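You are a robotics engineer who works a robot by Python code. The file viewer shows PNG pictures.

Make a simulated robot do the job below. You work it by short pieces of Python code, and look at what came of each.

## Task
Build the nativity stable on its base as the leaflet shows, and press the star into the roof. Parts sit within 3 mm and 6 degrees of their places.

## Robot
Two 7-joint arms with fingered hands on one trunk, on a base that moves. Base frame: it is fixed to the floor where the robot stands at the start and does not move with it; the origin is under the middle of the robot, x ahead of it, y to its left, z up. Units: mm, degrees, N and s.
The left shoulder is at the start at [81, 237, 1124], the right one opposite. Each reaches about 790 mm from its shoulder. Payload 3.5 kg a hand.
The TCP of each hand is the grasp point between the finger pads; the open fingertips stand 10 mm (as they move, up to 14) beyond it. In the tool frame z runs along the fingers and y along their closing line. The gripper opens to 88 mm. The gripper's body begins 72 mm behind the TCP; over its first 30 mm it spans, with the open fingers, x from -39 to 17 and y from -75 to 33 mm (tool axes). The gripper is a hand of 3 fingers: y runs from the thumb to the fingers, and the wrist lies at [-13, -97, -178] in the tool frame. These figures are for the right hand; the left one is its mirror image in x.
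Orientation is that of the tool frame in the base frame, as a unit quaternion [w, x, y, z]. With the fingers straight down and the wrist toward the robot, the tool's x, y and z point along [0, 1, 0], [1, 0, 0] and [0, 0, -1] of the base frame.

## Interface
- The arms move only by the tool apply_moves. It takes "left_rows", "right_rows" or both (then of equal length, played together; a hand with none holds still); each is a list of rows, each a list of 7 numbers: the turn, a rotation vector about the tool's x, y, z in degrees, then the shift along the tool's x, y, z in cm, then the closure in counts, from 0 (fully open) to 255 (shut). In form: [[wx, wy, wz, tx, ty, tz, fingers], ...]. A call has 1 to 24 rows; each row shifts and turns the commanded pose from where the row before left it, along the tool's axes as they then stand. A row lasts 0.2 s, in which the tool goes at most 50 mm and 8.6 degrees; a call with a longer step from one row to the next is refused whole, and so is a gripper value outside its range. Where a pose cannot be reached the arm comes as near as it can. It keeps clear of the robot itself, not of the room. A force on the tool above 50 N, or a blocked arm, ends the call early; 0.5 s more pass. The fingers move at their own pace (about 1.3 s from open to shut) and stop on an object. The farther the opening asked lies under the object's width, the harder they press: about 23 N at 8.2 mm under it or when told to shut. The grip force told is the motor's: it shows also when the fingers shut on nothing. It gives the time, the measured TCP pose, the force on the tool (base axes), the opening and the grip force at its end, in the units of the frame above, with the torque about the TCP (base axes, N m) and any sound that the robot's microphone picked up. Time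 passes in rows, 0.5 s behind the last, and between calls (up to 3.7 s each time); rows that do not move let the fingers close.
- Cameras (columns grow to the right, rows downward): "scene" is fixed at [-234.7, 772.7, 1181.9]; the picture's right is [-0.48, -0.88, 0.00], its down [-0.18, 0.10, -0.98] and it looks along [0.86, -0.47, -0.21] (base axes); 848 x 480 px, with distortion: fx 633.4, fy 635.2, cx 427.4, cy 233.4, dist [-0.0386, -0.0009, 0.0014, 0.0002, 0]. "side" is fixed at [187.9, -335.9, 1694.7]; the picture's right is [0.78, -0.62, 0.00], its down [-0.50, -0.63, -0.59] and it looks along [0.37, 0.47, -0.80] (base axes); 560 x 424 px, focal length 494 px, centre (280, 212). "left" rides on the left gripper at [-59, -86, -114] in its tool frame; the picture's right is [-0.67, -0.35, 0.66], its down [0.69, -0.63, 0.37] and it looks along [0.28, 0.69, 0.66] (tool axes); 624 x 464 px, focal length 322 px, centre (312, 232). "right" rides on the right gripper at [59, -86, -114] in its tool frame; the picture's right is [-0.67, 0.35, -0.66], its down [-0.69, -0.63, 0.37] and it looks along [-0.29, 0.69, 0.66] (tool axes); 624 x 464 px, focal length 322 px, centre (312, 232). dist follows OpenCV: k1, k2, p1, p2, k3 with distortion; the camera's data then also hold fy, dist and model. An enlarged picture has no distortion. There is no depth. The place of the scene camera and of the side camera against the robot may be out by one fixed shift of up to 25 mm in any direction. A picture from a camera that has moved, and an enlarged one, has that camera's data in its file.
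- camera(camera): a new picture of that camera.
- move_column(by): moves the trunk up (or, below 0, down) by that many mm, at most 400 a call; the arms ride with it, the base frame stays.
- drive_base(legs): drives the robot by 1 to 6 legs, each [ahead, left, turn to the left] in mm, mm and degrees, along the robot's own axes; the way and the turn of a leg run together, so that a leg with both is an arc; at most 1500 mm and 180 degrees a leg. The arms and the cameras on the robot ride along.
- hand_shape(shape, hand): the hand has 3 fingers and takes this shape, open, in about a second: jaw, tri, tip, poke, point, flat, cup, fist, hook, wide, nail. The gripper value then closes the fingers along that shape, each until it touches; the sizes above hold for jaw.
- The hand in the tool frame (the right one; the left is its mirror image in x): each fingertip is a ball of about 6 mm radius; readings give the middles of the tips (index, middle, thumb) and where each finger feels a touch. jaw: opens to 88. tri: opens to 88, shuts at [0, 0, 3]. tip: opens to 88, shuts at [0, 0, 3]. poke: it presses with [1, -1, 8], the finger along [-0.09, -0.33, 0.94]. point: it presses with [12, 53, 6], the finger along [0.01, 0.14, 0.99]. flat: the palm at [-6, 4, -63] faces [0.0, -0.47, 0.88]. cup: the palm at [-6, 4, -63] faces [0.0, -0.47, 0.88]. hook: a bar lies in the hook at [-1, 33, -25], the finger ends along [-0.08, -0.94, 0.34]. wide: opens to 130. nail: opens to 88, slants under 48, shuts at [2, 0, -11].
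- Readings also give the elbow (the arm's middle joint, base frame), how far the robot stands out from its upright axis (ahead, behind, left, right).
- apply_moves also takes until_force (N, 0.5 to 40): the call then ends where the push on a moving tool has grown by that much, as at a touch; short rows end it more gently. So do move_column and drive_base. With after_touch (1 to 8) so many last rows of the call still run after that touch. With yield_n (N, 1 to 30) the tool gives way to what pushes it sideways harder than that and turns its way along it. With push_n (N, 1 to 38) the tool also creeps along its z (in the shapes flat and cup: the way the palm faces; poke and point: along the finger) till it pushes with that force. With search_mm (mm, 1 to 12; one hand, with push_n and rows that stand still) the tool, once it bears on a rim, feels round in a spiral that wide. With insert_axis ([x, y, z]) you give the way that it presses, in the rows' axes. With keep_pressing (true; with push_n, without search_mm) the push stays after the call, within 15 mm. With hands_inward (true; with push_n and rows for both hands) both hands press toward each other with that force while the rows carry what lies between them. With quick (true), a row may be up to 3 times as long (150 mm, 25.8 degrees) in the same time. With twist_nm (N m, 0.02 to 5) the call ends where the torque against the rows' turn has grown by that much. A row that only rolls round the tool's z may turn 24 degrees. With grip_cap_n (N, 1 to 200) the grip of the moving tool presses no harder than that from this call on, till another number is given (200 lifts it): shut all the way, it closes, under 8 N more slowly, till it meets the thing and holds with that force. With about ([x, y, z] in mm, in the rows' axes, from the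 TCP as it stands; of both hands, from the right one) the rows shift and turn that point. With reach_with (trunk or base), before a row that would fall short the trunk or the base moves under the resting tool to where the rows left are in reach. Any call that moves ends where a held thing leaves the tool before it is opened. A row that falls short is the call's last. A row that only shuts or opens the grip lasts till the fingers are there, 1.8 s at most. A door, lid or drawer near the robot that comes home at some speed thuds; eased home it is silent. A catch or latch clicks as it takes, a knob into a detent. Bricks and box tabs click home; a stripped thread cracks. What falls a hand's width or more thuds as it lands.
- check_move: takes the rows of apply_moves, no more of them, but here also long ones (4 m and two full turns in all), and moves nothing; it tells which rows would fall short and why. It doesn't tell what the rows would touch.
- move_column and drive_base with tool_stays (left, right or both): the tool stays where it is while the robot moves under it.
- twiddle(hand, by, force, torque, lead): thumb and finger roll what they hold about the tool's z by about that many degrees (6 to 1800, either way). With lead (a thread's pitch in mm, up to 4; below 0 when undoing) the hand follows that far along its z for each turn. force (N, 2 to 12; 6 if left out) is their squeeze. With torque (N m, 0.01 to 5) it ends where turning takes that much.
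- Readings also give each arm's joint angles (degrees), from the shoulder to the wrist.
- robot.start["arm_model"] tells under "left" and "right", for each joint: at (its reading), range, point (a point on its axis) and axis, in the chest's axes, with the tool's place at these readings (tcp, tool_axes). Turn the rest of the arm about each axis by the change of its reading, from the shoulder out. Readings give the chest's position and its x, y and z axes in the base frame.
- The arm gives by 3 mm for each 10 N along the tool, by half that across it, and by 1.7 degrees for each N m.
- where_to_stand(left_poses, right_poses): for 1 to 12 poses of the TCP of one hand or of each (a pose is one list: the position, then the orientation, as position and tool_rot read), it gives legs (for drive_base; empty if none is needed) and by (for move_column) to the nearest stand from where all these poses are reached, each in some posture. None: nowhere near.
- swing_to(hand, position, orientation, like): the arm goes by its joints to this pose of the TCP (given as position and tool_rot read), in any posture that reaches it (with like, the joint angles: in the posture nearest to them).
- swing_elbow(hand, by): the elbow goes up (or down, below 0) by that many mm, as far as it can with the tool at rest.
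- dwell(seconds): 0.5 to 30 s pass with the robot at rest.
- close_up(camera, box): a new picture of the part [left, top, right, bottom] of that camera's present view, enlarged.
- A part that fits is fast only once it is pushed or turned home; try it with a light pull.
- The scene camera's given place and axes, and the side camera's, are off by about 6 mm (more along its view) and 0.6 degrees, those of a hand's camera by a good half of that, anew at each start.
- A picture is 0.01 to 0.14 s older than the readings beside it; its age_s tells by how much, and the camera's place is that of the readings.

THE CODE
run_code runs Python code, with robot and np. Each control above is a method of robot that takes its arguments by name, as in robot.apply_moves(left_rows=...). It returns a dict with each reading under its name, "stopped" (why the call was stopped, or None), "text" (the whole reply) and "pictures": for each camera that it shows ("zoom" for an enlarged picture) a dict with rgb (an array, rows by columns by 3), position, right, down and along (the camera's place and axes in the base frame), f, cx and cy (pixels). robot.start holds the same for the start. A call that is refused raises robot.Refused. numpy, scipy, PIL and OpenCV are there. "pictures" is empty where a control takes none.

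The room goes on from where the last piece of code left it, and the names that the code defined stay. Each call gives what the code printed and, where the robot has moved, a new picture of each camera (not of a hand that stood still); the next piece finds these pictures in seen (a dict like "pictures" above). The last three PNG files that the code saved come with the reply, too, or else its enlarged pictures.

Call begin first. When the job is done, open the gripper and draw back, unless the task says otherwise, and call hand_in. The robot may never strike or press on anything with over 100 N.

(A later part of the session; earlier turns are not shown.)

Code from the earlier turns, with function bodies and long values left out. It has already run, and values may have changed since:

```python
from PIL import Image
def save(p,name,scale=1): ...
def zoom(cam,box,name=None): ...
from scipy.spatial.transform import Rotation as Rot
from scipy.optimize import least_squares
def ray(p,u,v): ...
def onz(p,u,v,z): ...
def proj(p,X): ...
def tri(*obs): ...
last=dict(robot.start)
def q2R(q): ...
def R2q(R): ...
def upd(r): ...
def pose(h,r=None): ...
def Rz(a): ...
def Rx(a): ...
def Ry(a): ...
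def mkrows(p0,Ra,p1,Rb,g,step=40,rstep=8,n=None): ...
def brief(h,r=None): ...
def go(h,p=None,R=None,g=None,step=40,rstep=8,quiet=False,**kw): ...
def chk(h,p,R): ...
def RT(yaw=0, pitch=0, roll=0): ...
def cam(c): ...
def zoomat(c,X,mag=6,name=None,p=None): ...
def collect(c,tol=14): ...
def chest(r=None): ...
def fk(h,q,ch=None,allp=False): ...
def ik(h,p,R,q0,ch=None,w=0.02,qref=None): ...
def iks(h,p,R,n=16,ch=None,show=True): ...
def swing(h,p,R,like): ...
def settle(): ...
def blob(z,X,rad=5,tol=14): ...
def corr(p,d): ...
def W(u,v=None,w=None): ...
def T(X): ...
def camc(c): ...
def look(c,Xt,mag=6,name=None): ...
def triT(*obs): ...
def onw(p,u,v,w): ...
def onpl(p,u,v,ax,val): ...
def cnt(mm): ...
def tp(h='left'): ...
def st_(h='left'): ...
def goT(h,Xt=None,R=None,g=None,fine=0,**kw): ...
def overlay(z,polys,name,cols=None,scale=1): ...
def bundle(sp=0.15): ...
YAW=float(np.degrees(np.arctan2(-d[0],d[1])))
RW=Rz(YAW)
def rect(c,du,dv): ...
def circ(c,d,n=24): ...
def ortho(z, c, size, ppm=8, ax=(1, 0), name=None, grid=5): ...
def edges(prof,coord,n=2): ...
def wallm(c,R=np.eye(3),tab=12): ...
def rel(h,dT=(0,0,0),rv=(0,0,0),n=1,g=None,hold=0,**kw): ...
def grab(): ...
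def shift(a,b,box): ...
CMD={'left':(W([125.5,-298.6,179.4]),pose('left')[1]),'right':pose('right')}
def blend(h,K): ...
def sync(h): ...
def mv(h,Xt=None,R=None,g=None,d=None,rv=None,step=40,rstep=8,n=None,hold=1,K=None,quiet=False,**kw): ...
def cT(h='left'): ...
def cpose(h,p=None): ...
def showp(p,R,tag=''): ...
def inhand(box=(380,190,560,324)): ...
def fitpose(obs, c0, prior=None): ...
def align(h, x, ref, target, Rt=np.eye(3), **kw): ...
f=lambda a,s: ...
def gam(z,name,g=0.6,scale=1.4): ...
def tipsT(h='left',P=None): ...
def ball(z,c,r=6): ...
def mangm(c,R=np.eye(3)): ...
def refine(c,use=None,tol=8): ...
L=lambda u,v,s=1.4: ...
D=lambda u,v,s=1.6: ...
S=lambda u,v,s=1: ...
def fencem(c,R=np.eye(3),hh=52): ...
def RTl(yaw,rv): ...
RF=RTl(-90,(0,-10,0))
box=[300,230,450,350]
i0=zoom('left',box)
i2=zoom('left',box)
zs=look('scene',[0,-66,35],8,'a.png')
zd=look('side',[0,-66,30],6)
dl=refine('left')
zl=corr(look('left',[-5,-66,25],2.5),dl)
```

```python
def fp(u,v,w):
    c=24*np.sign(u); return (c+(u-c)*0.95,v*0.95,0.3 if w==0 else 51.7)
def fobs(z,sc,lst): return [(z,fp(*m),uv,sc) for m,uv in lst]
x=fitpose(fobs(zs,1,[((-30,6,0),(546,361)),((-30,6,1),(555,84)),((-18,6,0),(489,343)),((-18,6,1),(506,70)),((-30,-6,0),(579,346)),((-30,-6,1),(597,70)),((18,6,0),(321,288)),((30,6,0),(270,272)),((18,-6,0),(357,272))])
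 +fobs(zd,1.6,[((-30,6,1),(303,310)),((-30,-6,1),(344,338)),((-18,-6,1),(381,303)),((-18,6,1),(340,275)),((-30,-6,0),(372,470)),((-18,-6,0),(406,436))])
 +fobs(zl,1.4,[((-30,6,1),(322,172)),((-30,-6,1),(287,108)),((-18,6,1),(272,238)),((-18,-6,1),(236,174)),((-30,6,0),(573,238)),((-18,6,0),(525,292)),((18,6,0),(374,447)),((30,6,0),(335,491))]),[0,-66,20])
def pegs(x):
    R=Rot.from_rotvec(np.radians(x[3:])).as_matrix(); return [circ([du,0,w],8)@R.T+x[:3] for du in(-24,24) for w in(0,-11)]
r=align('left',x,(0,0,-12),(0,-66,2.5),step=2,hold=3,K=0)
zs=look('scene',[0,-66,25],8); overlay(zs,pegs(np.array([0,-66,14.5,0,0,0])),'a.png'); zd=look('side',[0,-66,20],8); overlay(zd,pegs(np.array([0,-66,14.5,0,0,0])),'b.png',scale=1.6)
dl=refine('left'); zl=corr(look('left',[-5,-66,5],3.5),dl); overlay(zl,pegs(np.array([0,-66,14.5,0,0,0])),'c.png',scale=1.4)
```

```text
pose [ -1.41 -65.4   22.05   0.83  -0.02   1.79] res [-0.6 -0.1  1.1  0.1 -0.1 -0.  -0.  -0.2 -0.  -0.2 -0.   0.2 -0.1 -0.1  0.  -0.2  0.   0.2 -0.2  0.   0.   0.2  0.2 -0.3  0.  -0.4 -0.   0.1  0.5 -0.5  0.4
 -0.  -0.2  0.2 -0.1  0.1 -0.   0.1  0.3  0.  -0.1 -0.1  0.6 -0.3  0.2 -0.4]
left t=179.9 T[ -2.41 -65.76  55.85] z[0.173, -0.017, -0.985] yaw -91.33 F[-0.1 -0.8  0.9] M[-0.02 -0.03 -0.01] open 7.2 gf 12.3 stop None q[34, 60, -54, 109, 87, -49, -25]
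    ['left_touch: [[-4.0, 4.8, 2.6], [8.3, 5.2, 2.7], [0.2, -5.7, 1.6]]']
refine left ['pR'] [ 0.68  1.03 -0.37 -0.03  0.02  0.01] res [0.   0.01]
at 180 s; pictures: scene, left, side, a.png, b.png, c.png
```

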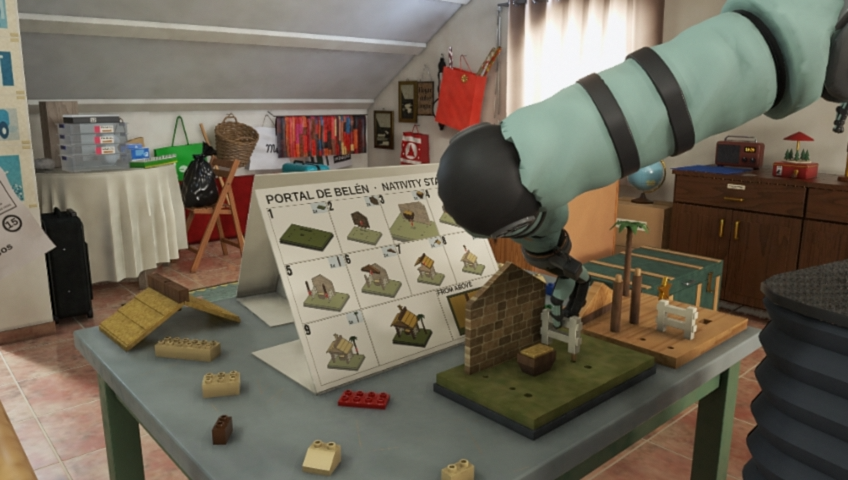

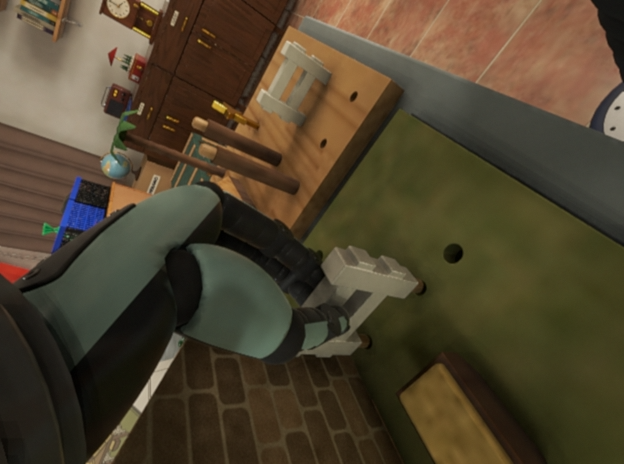

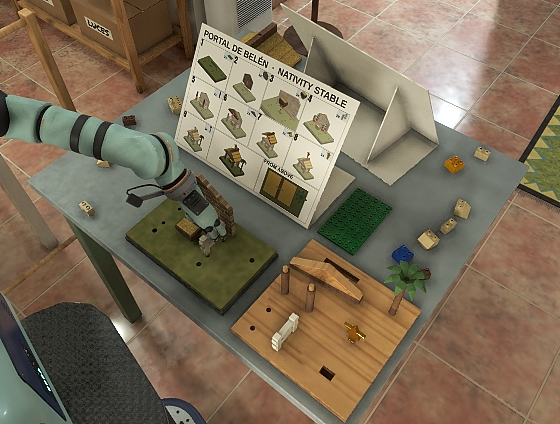

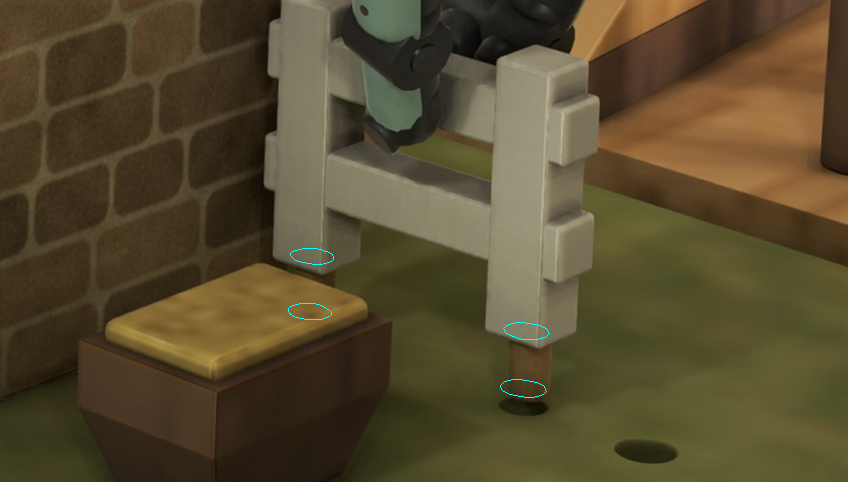

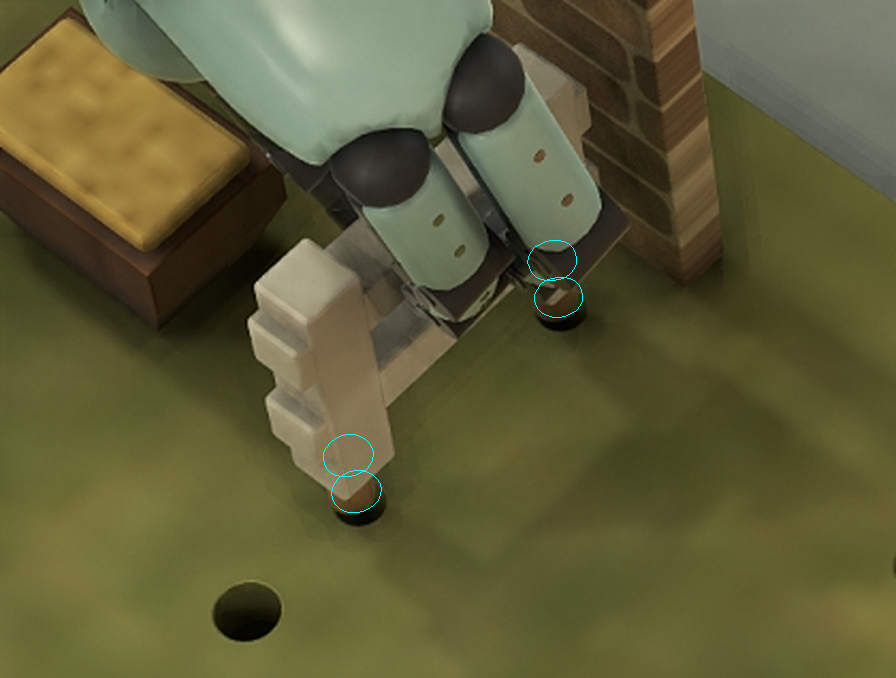

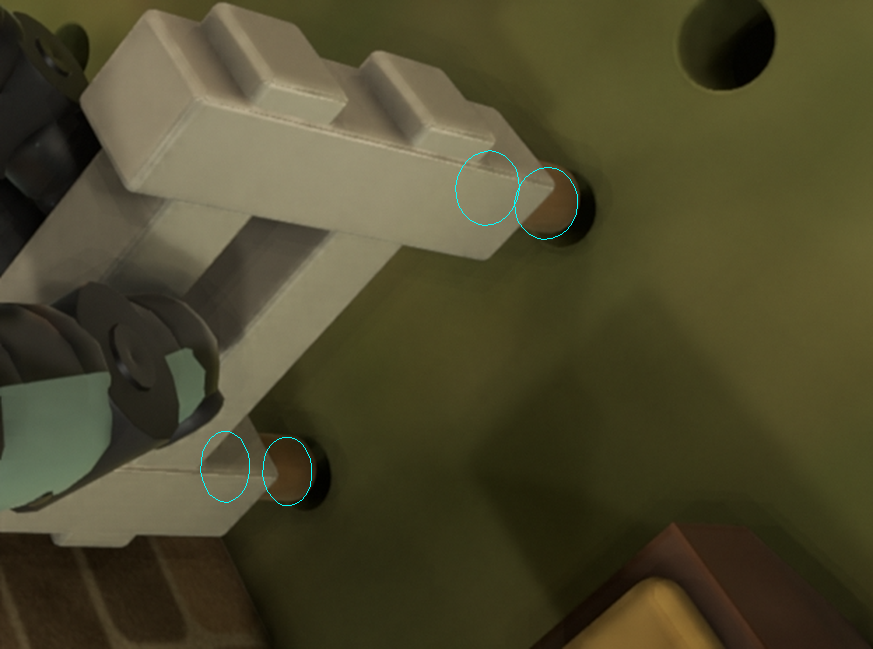

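```python
x=fitpose(fobs(zs,1,[((-30,6,0),(541,348)),((-30,6,1),(549,72)),((-18,6,0),(486,329)),((-18,6,1),(498,59)),((-30,-6,0),(576,333)),((-30,-6,1),(589,57)),((18,6,0),(324,275)),((30,6,0),(274,259)),((18,-6,0),(360,258))])
 +fobs(zd,1.6,[((-30,6,1),(254,287)),((-30,-6,1),(308,322)),((-18,-6,1),(358,276)),((-18,6,1),(305,238)),((-30,-6,0),(346,502)),((-18,-6,0),(395,456))])
 +fobs(zl,1.4,[((-30,6,1),(201,100)),((-30,-6,1),(150,9)),((-18,6,1),(132,192)),((-18,-6,1),(80,103)),((-30,6,0),(555,186)),((-18,6,0),(486,260)),((18,6,0),(276,478)),((30,6,0),(221,537))]),[0,-66,14])
r=align('left',x,(0,0,-12),(0,-66,2.0),step=2,hold=3,K=0); c0=cT()
r=mv('left',d=(0,0,-16),step=1.0,hold=0,until_force=5); print(c0,cT())
zs=look('scene',[0,-66,25],8,'a.png'); zl=look('left',[-5,-66,5],3.5); gam(zl,'c.png',0.8)
```

```text
pose [ -0.77 -66.12  14.22  -0.37   0.56   0.08] res [-0.5  0.1  0.2  0.4 -0.1  0.2 -0.3 -0.1 -0.  -0.3 -0.2  0.4 -0.5 -0.1 -0.4 -0.2 -0.2  0.2 -0.1 -0.5 -0.2  0.1  0.1 -0.3  0.  -0.4  0.1 -0.1  0.2 -0.3  0.3
 -0.5 -0.1 -0.2 -0.2 -0.3 -0.  -0.4  0.1 -0.3 -0.1 -0.2  0.5 -0.6  0.3 -0.5]
left t=180.8 T[ -2.27 -65.58  55.45] z[0.177, -0.013, -0.984] yaw -91.87 F[0.3 0.2 0. ] M[-0.01 -0.02  0.03] open 7.2 gf 12.5 stop None q[34, 60, -54, 109, 87, -49, -26]
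    ['left_touch: [[-3.9, 5.1, 3.3], [8.3, 5.3, 2.8], [0.2, -6.3, 1.5]]']
left t=184.3 T[ -1.77 -67.44  42.25] z[0.177, -0.013, -0.984] yaw -91.87 F[0.5 0.4 2.8] M[-0.03  0.02 -0.02] open 7.3 gf 11.8 stop None q[34, 59, -54, 106, 86, -48, -28]
    ['left_touch: [[-4.3, 4.9, 2.3], [8.2, 5.4, 2.5], [-0.1, -5.8, 1.5]]']
[ -0.75 -64.77  56.18] [ -0.91 -65.17  40.49]
at 184 s; pictures: scene, left, side, a.png, c.png
```

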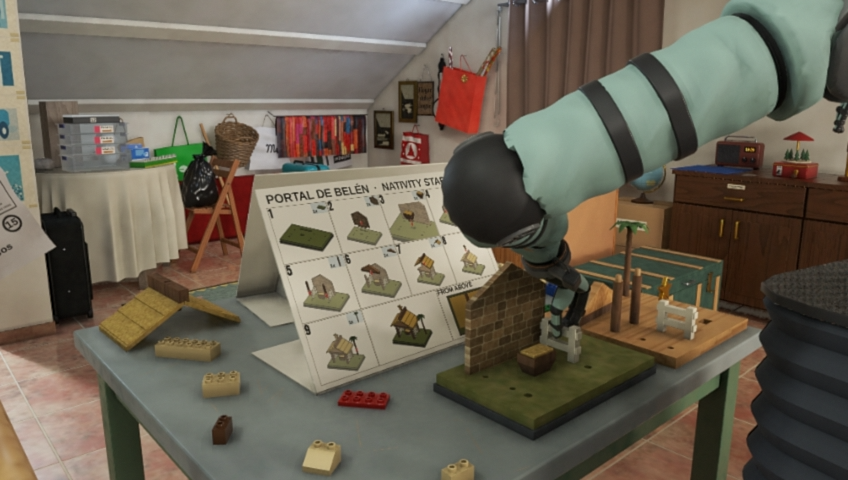

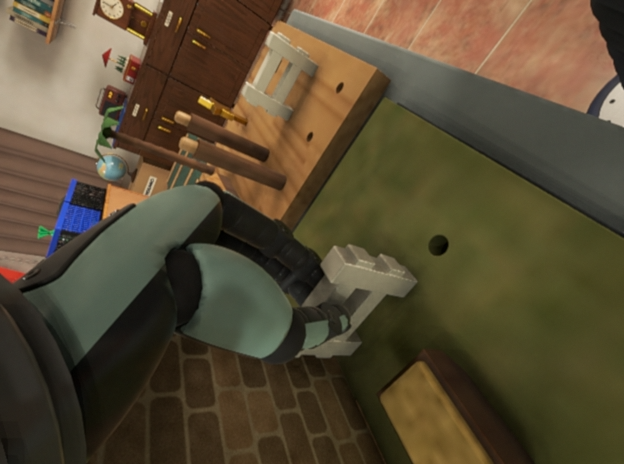

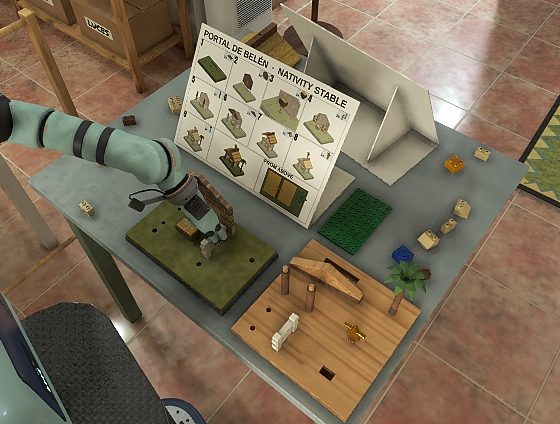

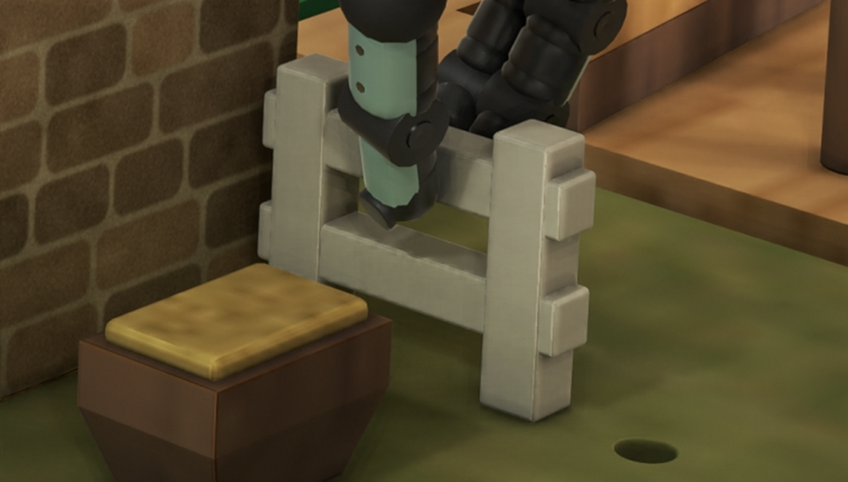

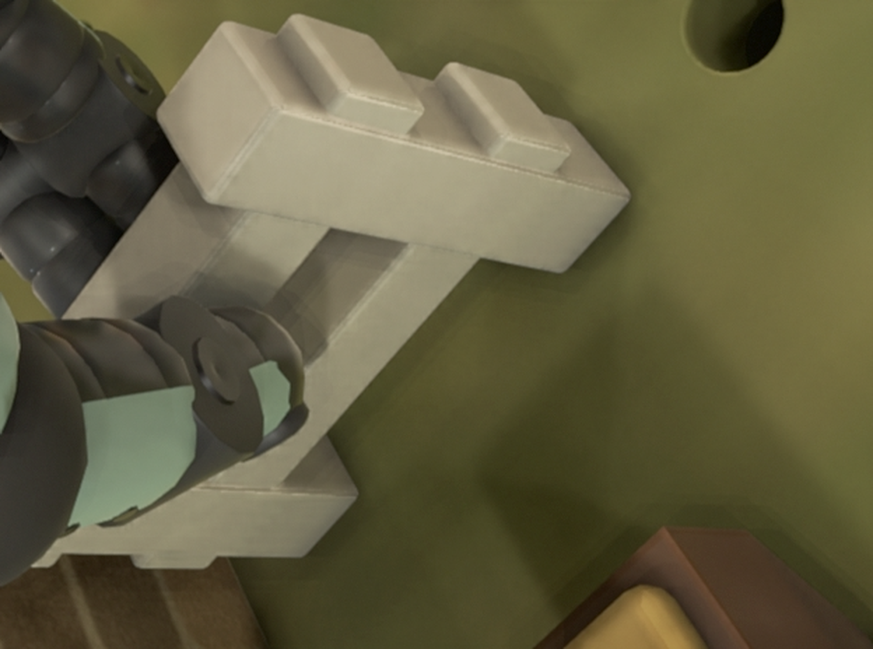

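```python
r=mv('left',d=(0,0,0.8),g=cnt(28),hold=2,K=0)
r=mv('left',d=(-4,0,30),step=8,hold=0,quiet=True)
r=mv('left',[-40,-66,140],RF,step=25)
zs=look('scene',[0,-66,25],8); overlay(zs,fencem(np.array([0,-66,0])),'c.png')
r=mv('left',[-62,-299,140],RF,g=cnt(32))
r=mv('left',[-62.5,-298.5,70],RF,step=15)
r=mv('left',[-62.5,-298.5,35.7],RF,step=5,until_force=3)
zs=look('scene',[-60,-305,30],9); overlay(zs,[ball(zs,t) for t in tipsT()],'a.png')
zl=look('left',[-60,-300,25],2.5); overlay(zl,fencem(np.array([-60,-300,-8])),'b.png',scale=1.4)
showp(*cpose('left'),'cam'); print(tipsT(),T(last['left_elbow']))
```

```text
left t=186.0 T[ -1.71 -65.4   40.05] z[0.177, -0.013, -0.984] yaw -91.87 F[-0.5 -1.5  0.1] M[ 0.01 -0.   -0.03] open 26.8 gf 0.0 stop None q[33, 59, -54, 106, 86, -48, -28]
left t=188.5 T[-41.76 -66.9  138.95] z[0.176, -0.0, -0.984] yaw -90.10 F[ 0.  -0.4  0.9] M[ 0.02 -0.01 -0.02] open 27.2 gf 0.0 stop None q[37, 70, -50, 127, 86, -56, -6]
left t=190.4 T[ -62.56 -300.66  139.95] z[0.176, -0.0, -0.984] yaw -90.10 F[-0.9 -0.2 -0.4] M[-0.   -0.05  0.01] open 30.7 gf 0.1 stop None q[58, 27, -62, 107, 70, -75, 24]
left t=191.8 T[ -62.92 -298.21   70.55] z[0.176, -0.0, -0.984] yaw -90.10 F[ 0.  -0.8 -0.2] M[-0.01 -0.01  0.04] open 30.7 gf 0.1 stop None q[51, 25, -65, 100, 61, -66, 17]
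left t=193.5 T[ -62.79 -297.63   35.75] z[0.176, -0.0, -0.984] yaw -90.10 F[ 0.4 -0.1  0.1] M[ 0.02 -0.   -0.02] open 30.7 gf 0.1 stop None q[48, 23, -67, 95, 58, -61, 13]
cam [ -63.37 -300.01   35.16] [0.1764, -0.001, -0.9843] yaw -90.06
[array([ -67.  , -320.47,   32.18]), array([ -52.17, -320.57,   35.  ]), array([ -62.08, -276.17,   32.54])] [-115.29   82.38  238.05]
at 194 s; pictures: scene, left, side, c.png, a.png, b.png
```

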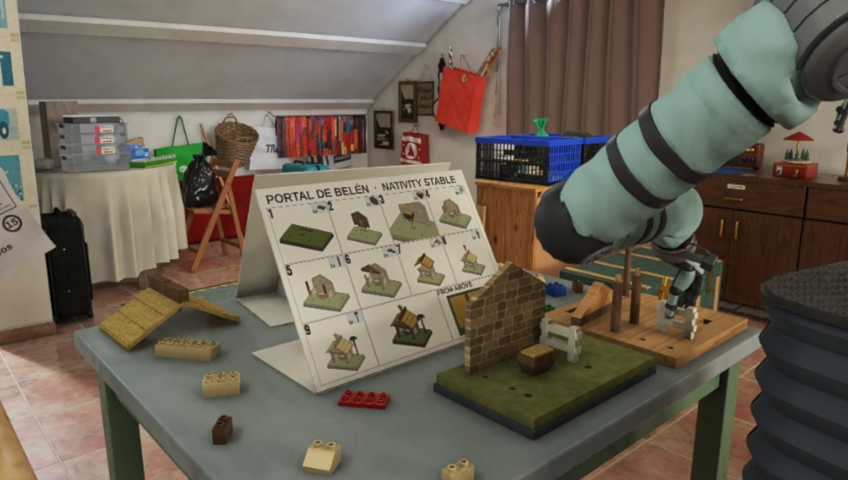

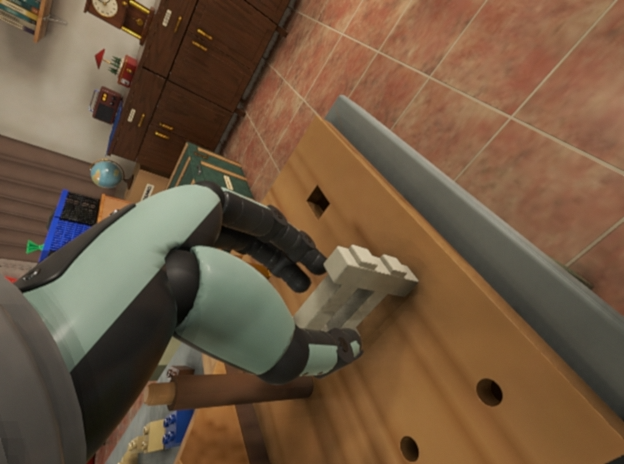

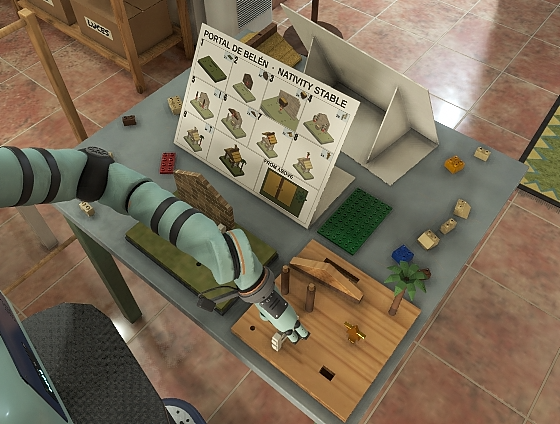

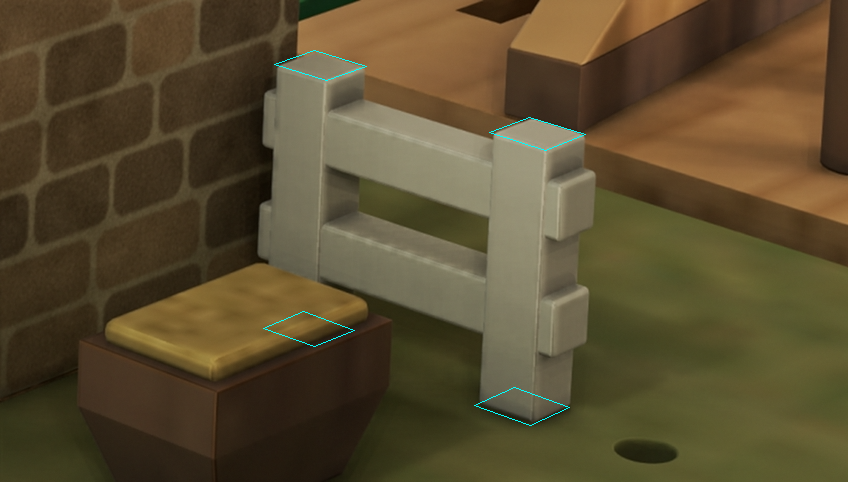

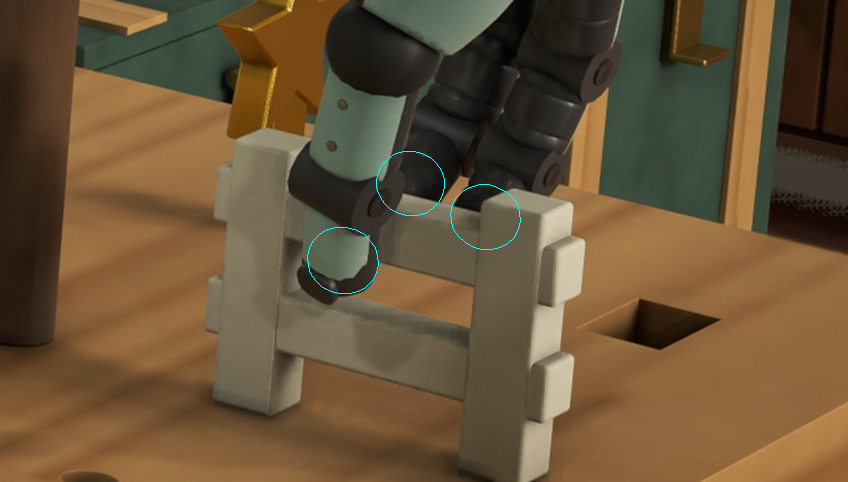

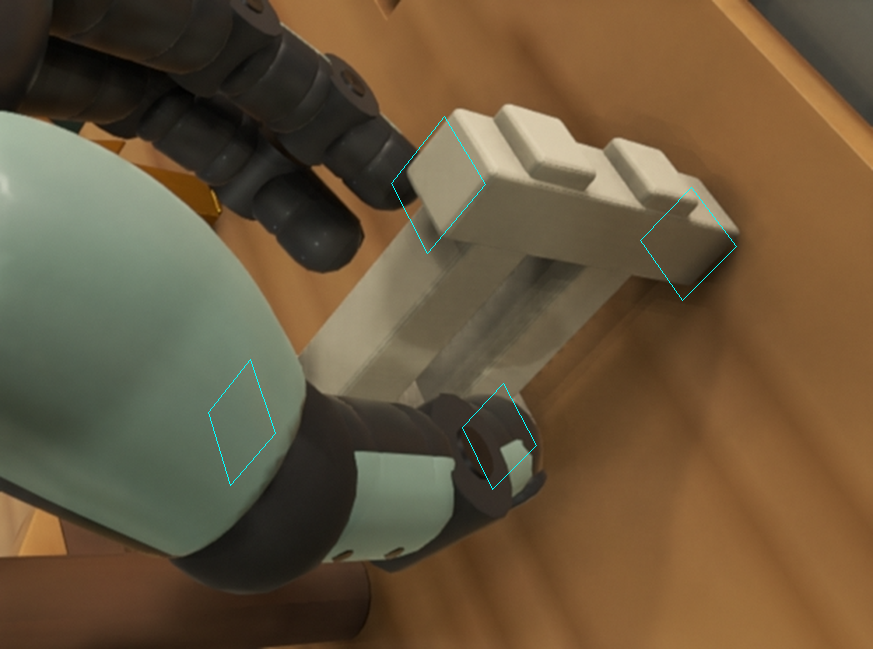

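```python
r=mv('left',d=(-0.7,0.5,0),K=0,quiet=True)
r=mv('left',g=cnt(16),hold=1,K=0,quiet=True)
r=mv('left',g=255,hold=6,K=0,grip_cap_n=12)
r=mv('left',d=(0,0,5),step=1.5,hold=1,K=0,quiet=True)
r=mv('left',d=(0,0,25),step=4,hold=2,K=0); print(last['left_mean force'])
if last['left_opening']>5 and abs(last['left_mean force'][2])<1.5:
    r=mv('left',[-62,-298,150],step=25,hold=0,quiet=True)
    r=mv('left',[-40,66,150],step=30,hold=0,quiet=True)
    r=mv('left',[-20,67,100],RF,step=15,hold=1,quiet=True)
    r=mv('left',[-1.5,67,80],RF,rv=(0,0,-1.5),step=5,hold=0,until_force=3,quiet=True)
    r=mv('left',[-1.5,67,61],step=5,hold=2,until_force=3)
    zs=look('scene',[0,66,33],7,'a.png'); zd=look('side',[0,66,30],8); save(zd,'b.png',1.6)
    dl=refine('left'); zl=corr(look('left',[-5,66,15],3),dl); gam(zl,'c.png',0.8)
```

```text
left t=197.4 T[ -63.37 -298.83   33.65] z[0.176, -0.0, -0.984] yaw -90.10 F[ 0.3 -0.7  0.9] M[ 0.03 -0.02 -0.01] open 7.3 gf 11.9 stop None q[48, 23, -67, 95, 58, -61, 13]
    ['left_touch: [[-4.7, 5.8, 3.9], [8.8, 6.1, 4.2], [-0.5, -5.2, 1.4]]']
    ['left_touch: [[-4.6, 6.3, 3.5], [9.1, 6.1, 3.9], [0.0, -5.1, 2.1]]']
left t=200.5 T[ -62.95 -298.31   65.15] z[0.176, -0.0, -0.984] yaw -90.10 F[-0.5 -0.6 -0.3] M[-0.01  0.03  0.  ] open 7.2 gf 11.3 stop None q[50, 25, -65, 99, 61, -65, 16]
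    ['left_touch: [[-4.5, 6.4, 3.0], [8.8, 4.8, 3.7], [0.3, -5.0, 2.3]]']
[0.29, 0.14, -0.43]
    ['left_touch: [[-4.5, 6.8, 3.7], [9.7, 5.3, 3.1], [-0.4, -5.1, 1.3]]']
    ['left_touch: [[-6.2, 5.9, 3.3], [8.9, 4.4, 3.5], [0.2, -4.5, 1.6]]']
    ['left_touch: [[-5.5, 6.0, 3.4], [8.6, 5.1, 3.1], [-0.3, -5.0, 1.5]]']
    ['left_touch: [[-4.7, 5.9, 3.1], [10.2, 4.2, 3.2], [0.2, -6.1, 3.2]]']
left t=209.3 T[-1.87 67.38 60.85] z[0.169, -0.001, -0.986] yaw -91.13 F[0.2 0.3 0.2] M[ 0.    0.02 -0.01] open 6.1 gf 12.2 stop None q[21, 77, -44, 107, 112, -46, -55]
    ['left_touch: [[-4.6, 6.2, 2.7], [9.5, 4.8, 2.9], [0.3, -5.5, 3.7]]']
refine left ['pL', 'pR'] [ 0.15 -0.26 -0.2  -0.   -0.   -0.02] res [ 0.01 -0.   -0.01  0.  ]
at 209 s; pictures: scene, left, side, a.png, b.png, c.png
```

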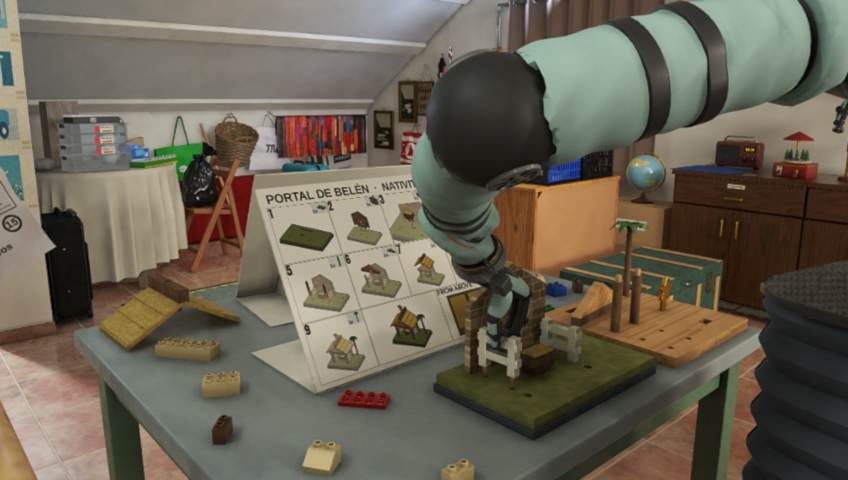

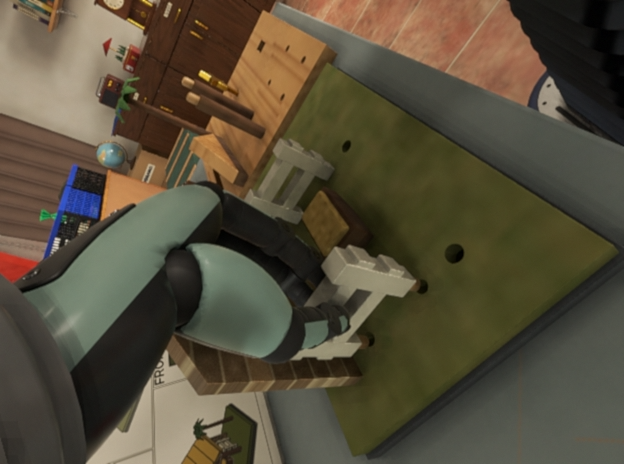

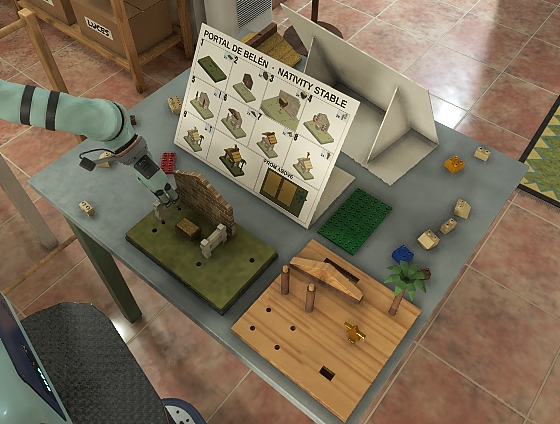

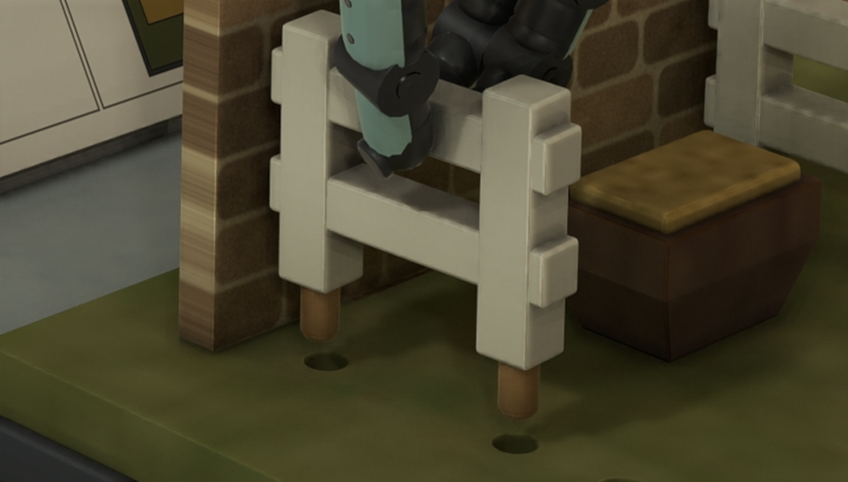

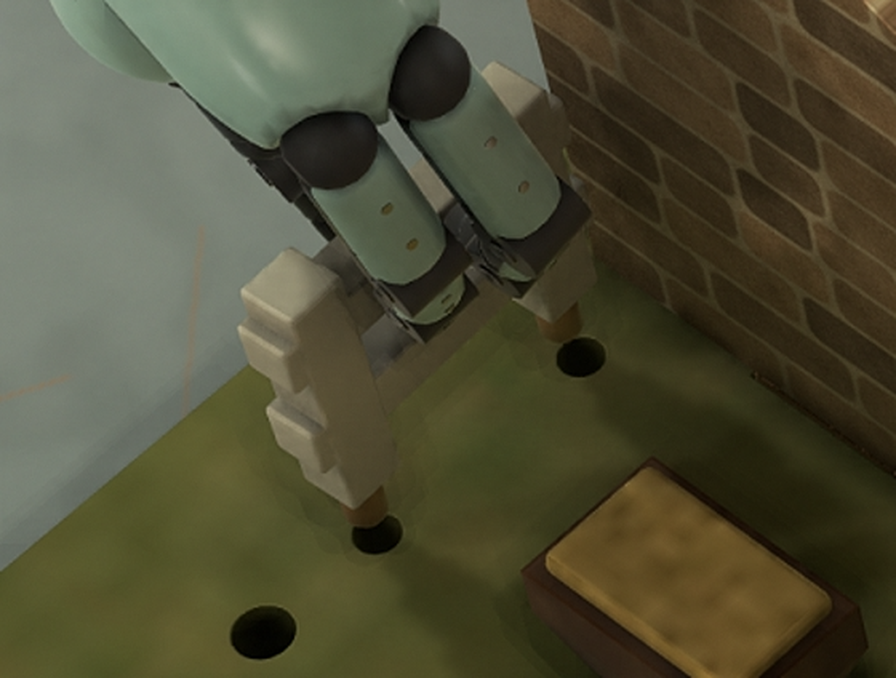

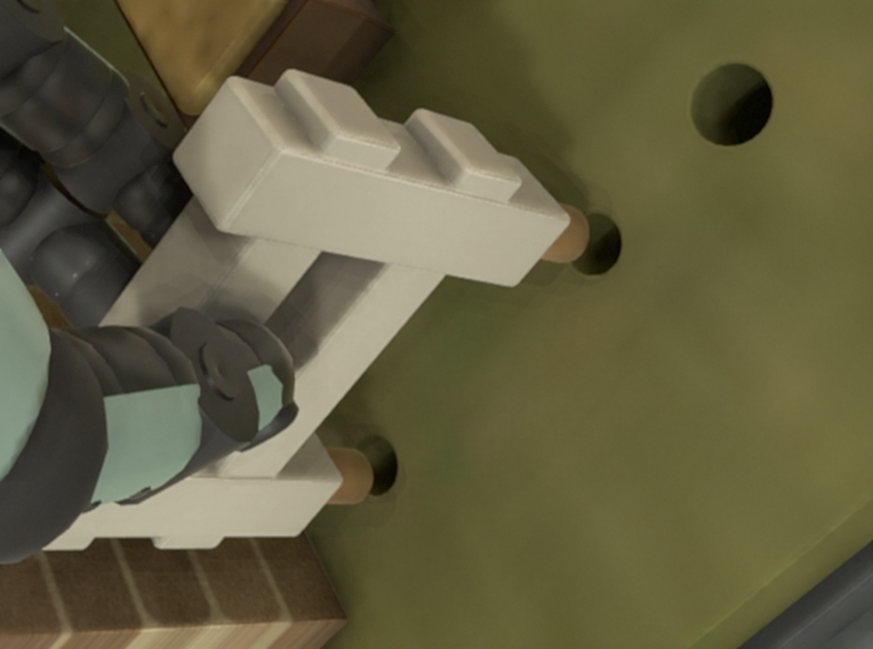

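```python
x=fitpose(fobs(zs,1,[((-30,6,0),(528,371)),((-30,6,1),(533,104)),((-18,6,0),(476,350)),((-18,6,1),(482,91)),((-30,-6,0),(564,355)),((-30,-6,1),(571,89)),((18,6,0),(326,294)),((30,6,0),(279,275)),((18,-6,0),(362,277)),((30,6,1),(282,25))])
 +fobs(zd,1.6,[((-30,6,1),(241,289)),((-30,-6,1),(293,322)),((-18,-6,1),(341,279)),((-18,6,1),(290,247)),((-30,-6,0),(355,511)),((30,6,1),(496,60))])
 +fobs(zl,1.4,[((-30,6,1),(279,150)),((-30,-6,1),(232,76)),((-18,6,1),(221,231)),((-18,-6,1),(172,158)),((-30,6,0),(571,217)),((-18,6,0),(513,286)),((18,6,0),(343,479)),((30,6,0),(296,537))]),[0,66,18])
r=align('left',x,(0,0,-12),(0,66,2.0),step=2,hold=3,K=0); c0=cT()
tgt=pegs(np.array([0,66,14,0,0,0]))
zs=look('scene',[0,66,12],10); overlay(zs,tgt,'a.png'); zd=look('side',[0,66,10],10); overlay(zd,tgt,'b.png',scale=1.6)
dl=refine('left'); zl=corr(look('left',[-5,66,5],3.5),dl); overlay(zl,tgt,'c.png',scale=1.4)
```

```text
pose [-0.43 66.97 18.07 -0.69  0.12  2.98] res [-0.5 -0.  -0.2  0.6  0.1  0.4  0.  -0.1 -0.1 -0.6 -0.1  0.3 -0.3  0.1  0.1  0.4  0.2 -0.   0.1  0.  -0.1  0.2 -0.3  0.2  0.1 -0.3  0.1 -0.3  0.1 -0.  -0.1
 -0.2  0.1 -0.4 -0.4 -0.1 -0.4 -0.1 -0.2 -0.2  0.   0.2  0.  -0.1  0.1  0.1 -0.  -0.4]
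left t=210.6 T[-2.38 66.99 56.75] z[0.177, -0.001, -0.984] yaw -94.31 F[-0.2  0.4  0.6] M[-0.01  0.    0.01] open 6.1 gf 12.1 stop None q[22, 76, -44, 105, 113, -48, -58]
    ['left_touch: [[-5.6, 5.6, 3.5], [9.3, 4.8, 3.2], [-0.2, -6.0, 3.2]]']
refine left ['pL', 'pR'] [ 0.94 -0.15 -0.01 -0.    0.04  0.  ] res [ 0. -0.  0.  0.]
at 211 s; pictures: scene, left, side, a.png, b.png, c.png
```

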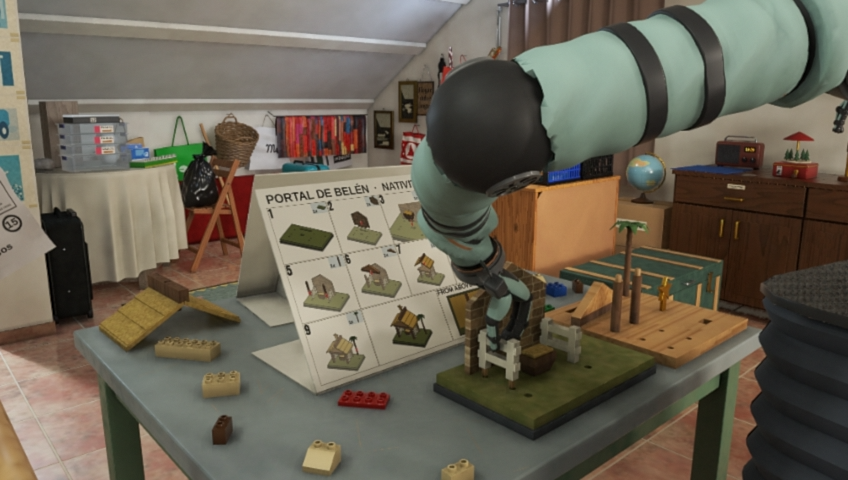

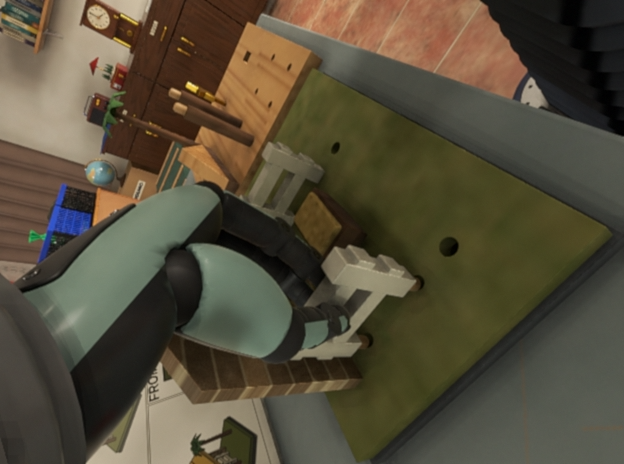

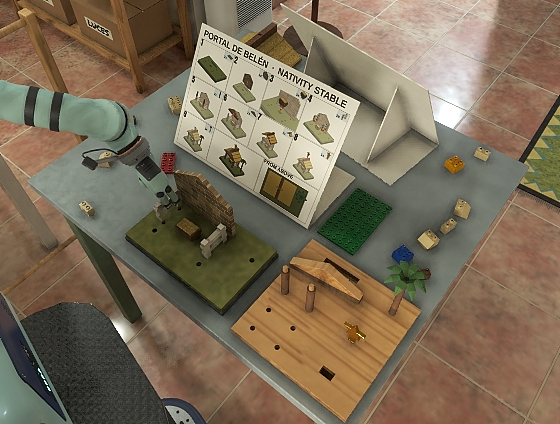

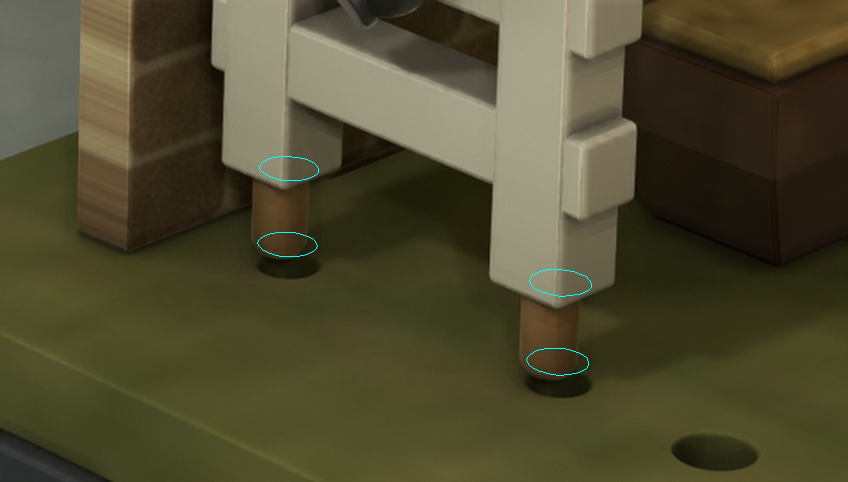

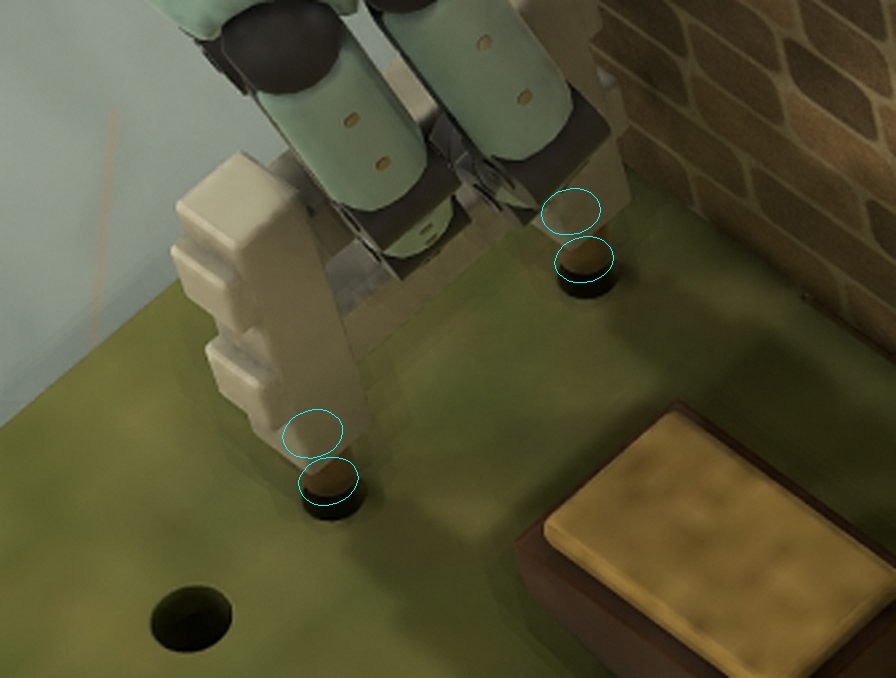

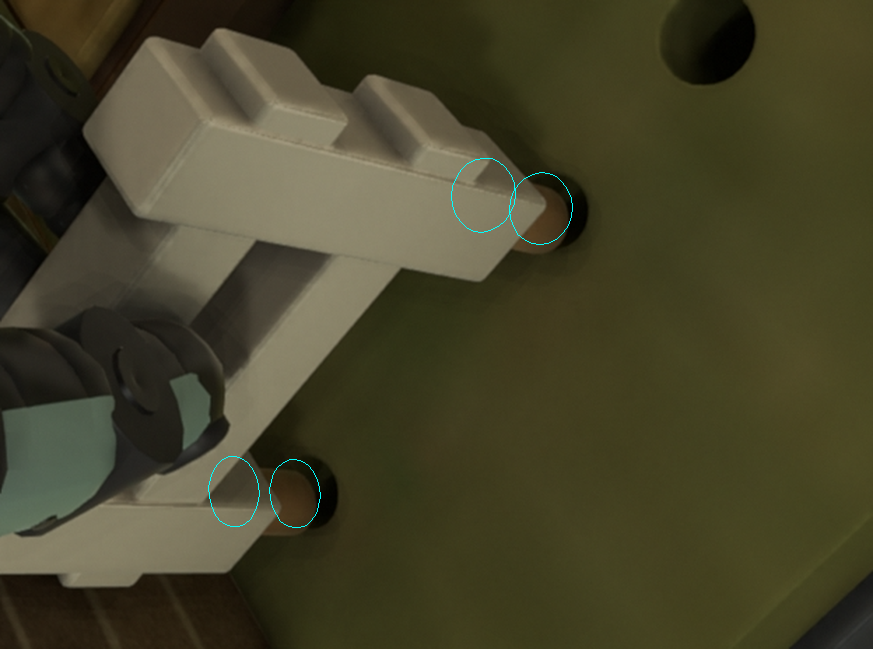

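```python
def offs(X,lst):
    X=np.array(X,float)
    f=lambda d:np.concatenate([(proj(z,W(X+d))-proj(z,W(X))-np.array(o)/sc)*np.linalg.norm(W(X)-z['position'])/z['f'] for z,o,sc in lst])
    s=least_squares(f,np.zeros(3)); print('offset',s.x,'res',s.fun.round(2)); return s.x
o=offs([0,66,3],[(zs,(-8,1),1),(zd,(-2,-3),1.6),(zl,(-3,9),1.4)])
r=mv('left',d=(-o[0],-o[1],0),hold=3,K=0); c0=cT()
zs=look('scene',[0,66,12],10); overlay(zs,tgt,'b.png')
r=mv('left',d=(0,0,-16),step=1.0,hold=0,until_force=5); print(c0,cT())
zs=look('scene',[0,66,25],8); overlay(zs,fencem(np.array([0,66,0])),'a.png')
```

```text
offset [ 0.63  0.68 -0.04] res [ 0.14 -0.11  0.27 -0.32  0.41 -0.11]
left t=211.5 T[-2.61 66.42 56.75] z[0.178, 0.001, -0.984] yaw -94.19 F[ 0.6 -0.9 -0.3] M[-0.01  0.02  0.  ] open 6.1 gf 11.5 stop None q[22, 76, -44, 106, 113, -48, -58]
    ['left_touch: [[-4.5, 6.4, 3.3], [9.1, 5.1, 2.1], [0.3, -6.0, 3.3]]']
left t=215.6 T[-1.71 65.4  41.75] z[0.178, 0.003, -0.984] yaw -94.17 F[ 0.2 -0.6  1.8] M[-0.01  0.   -0.02] open 6.7 gf 12.1 stop stopped in row 16 (left hand): the force on the tool changed by as much as was asked; the commanded pose now lies on the row's line, as far along as the tool got q[21, 74, -45, 104, 112, -48, -59]
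    ['left_touch: [[-4.8, 6.2, 2.9], [9.1, 5.0, 2.3], [-0.2, -5.8, 3.3]]']
[-1.85 64.95 56.9 ] [-1.71 65.4  41.75]
at 216 s; pictures: scene, left, side, b.png, a.png
```

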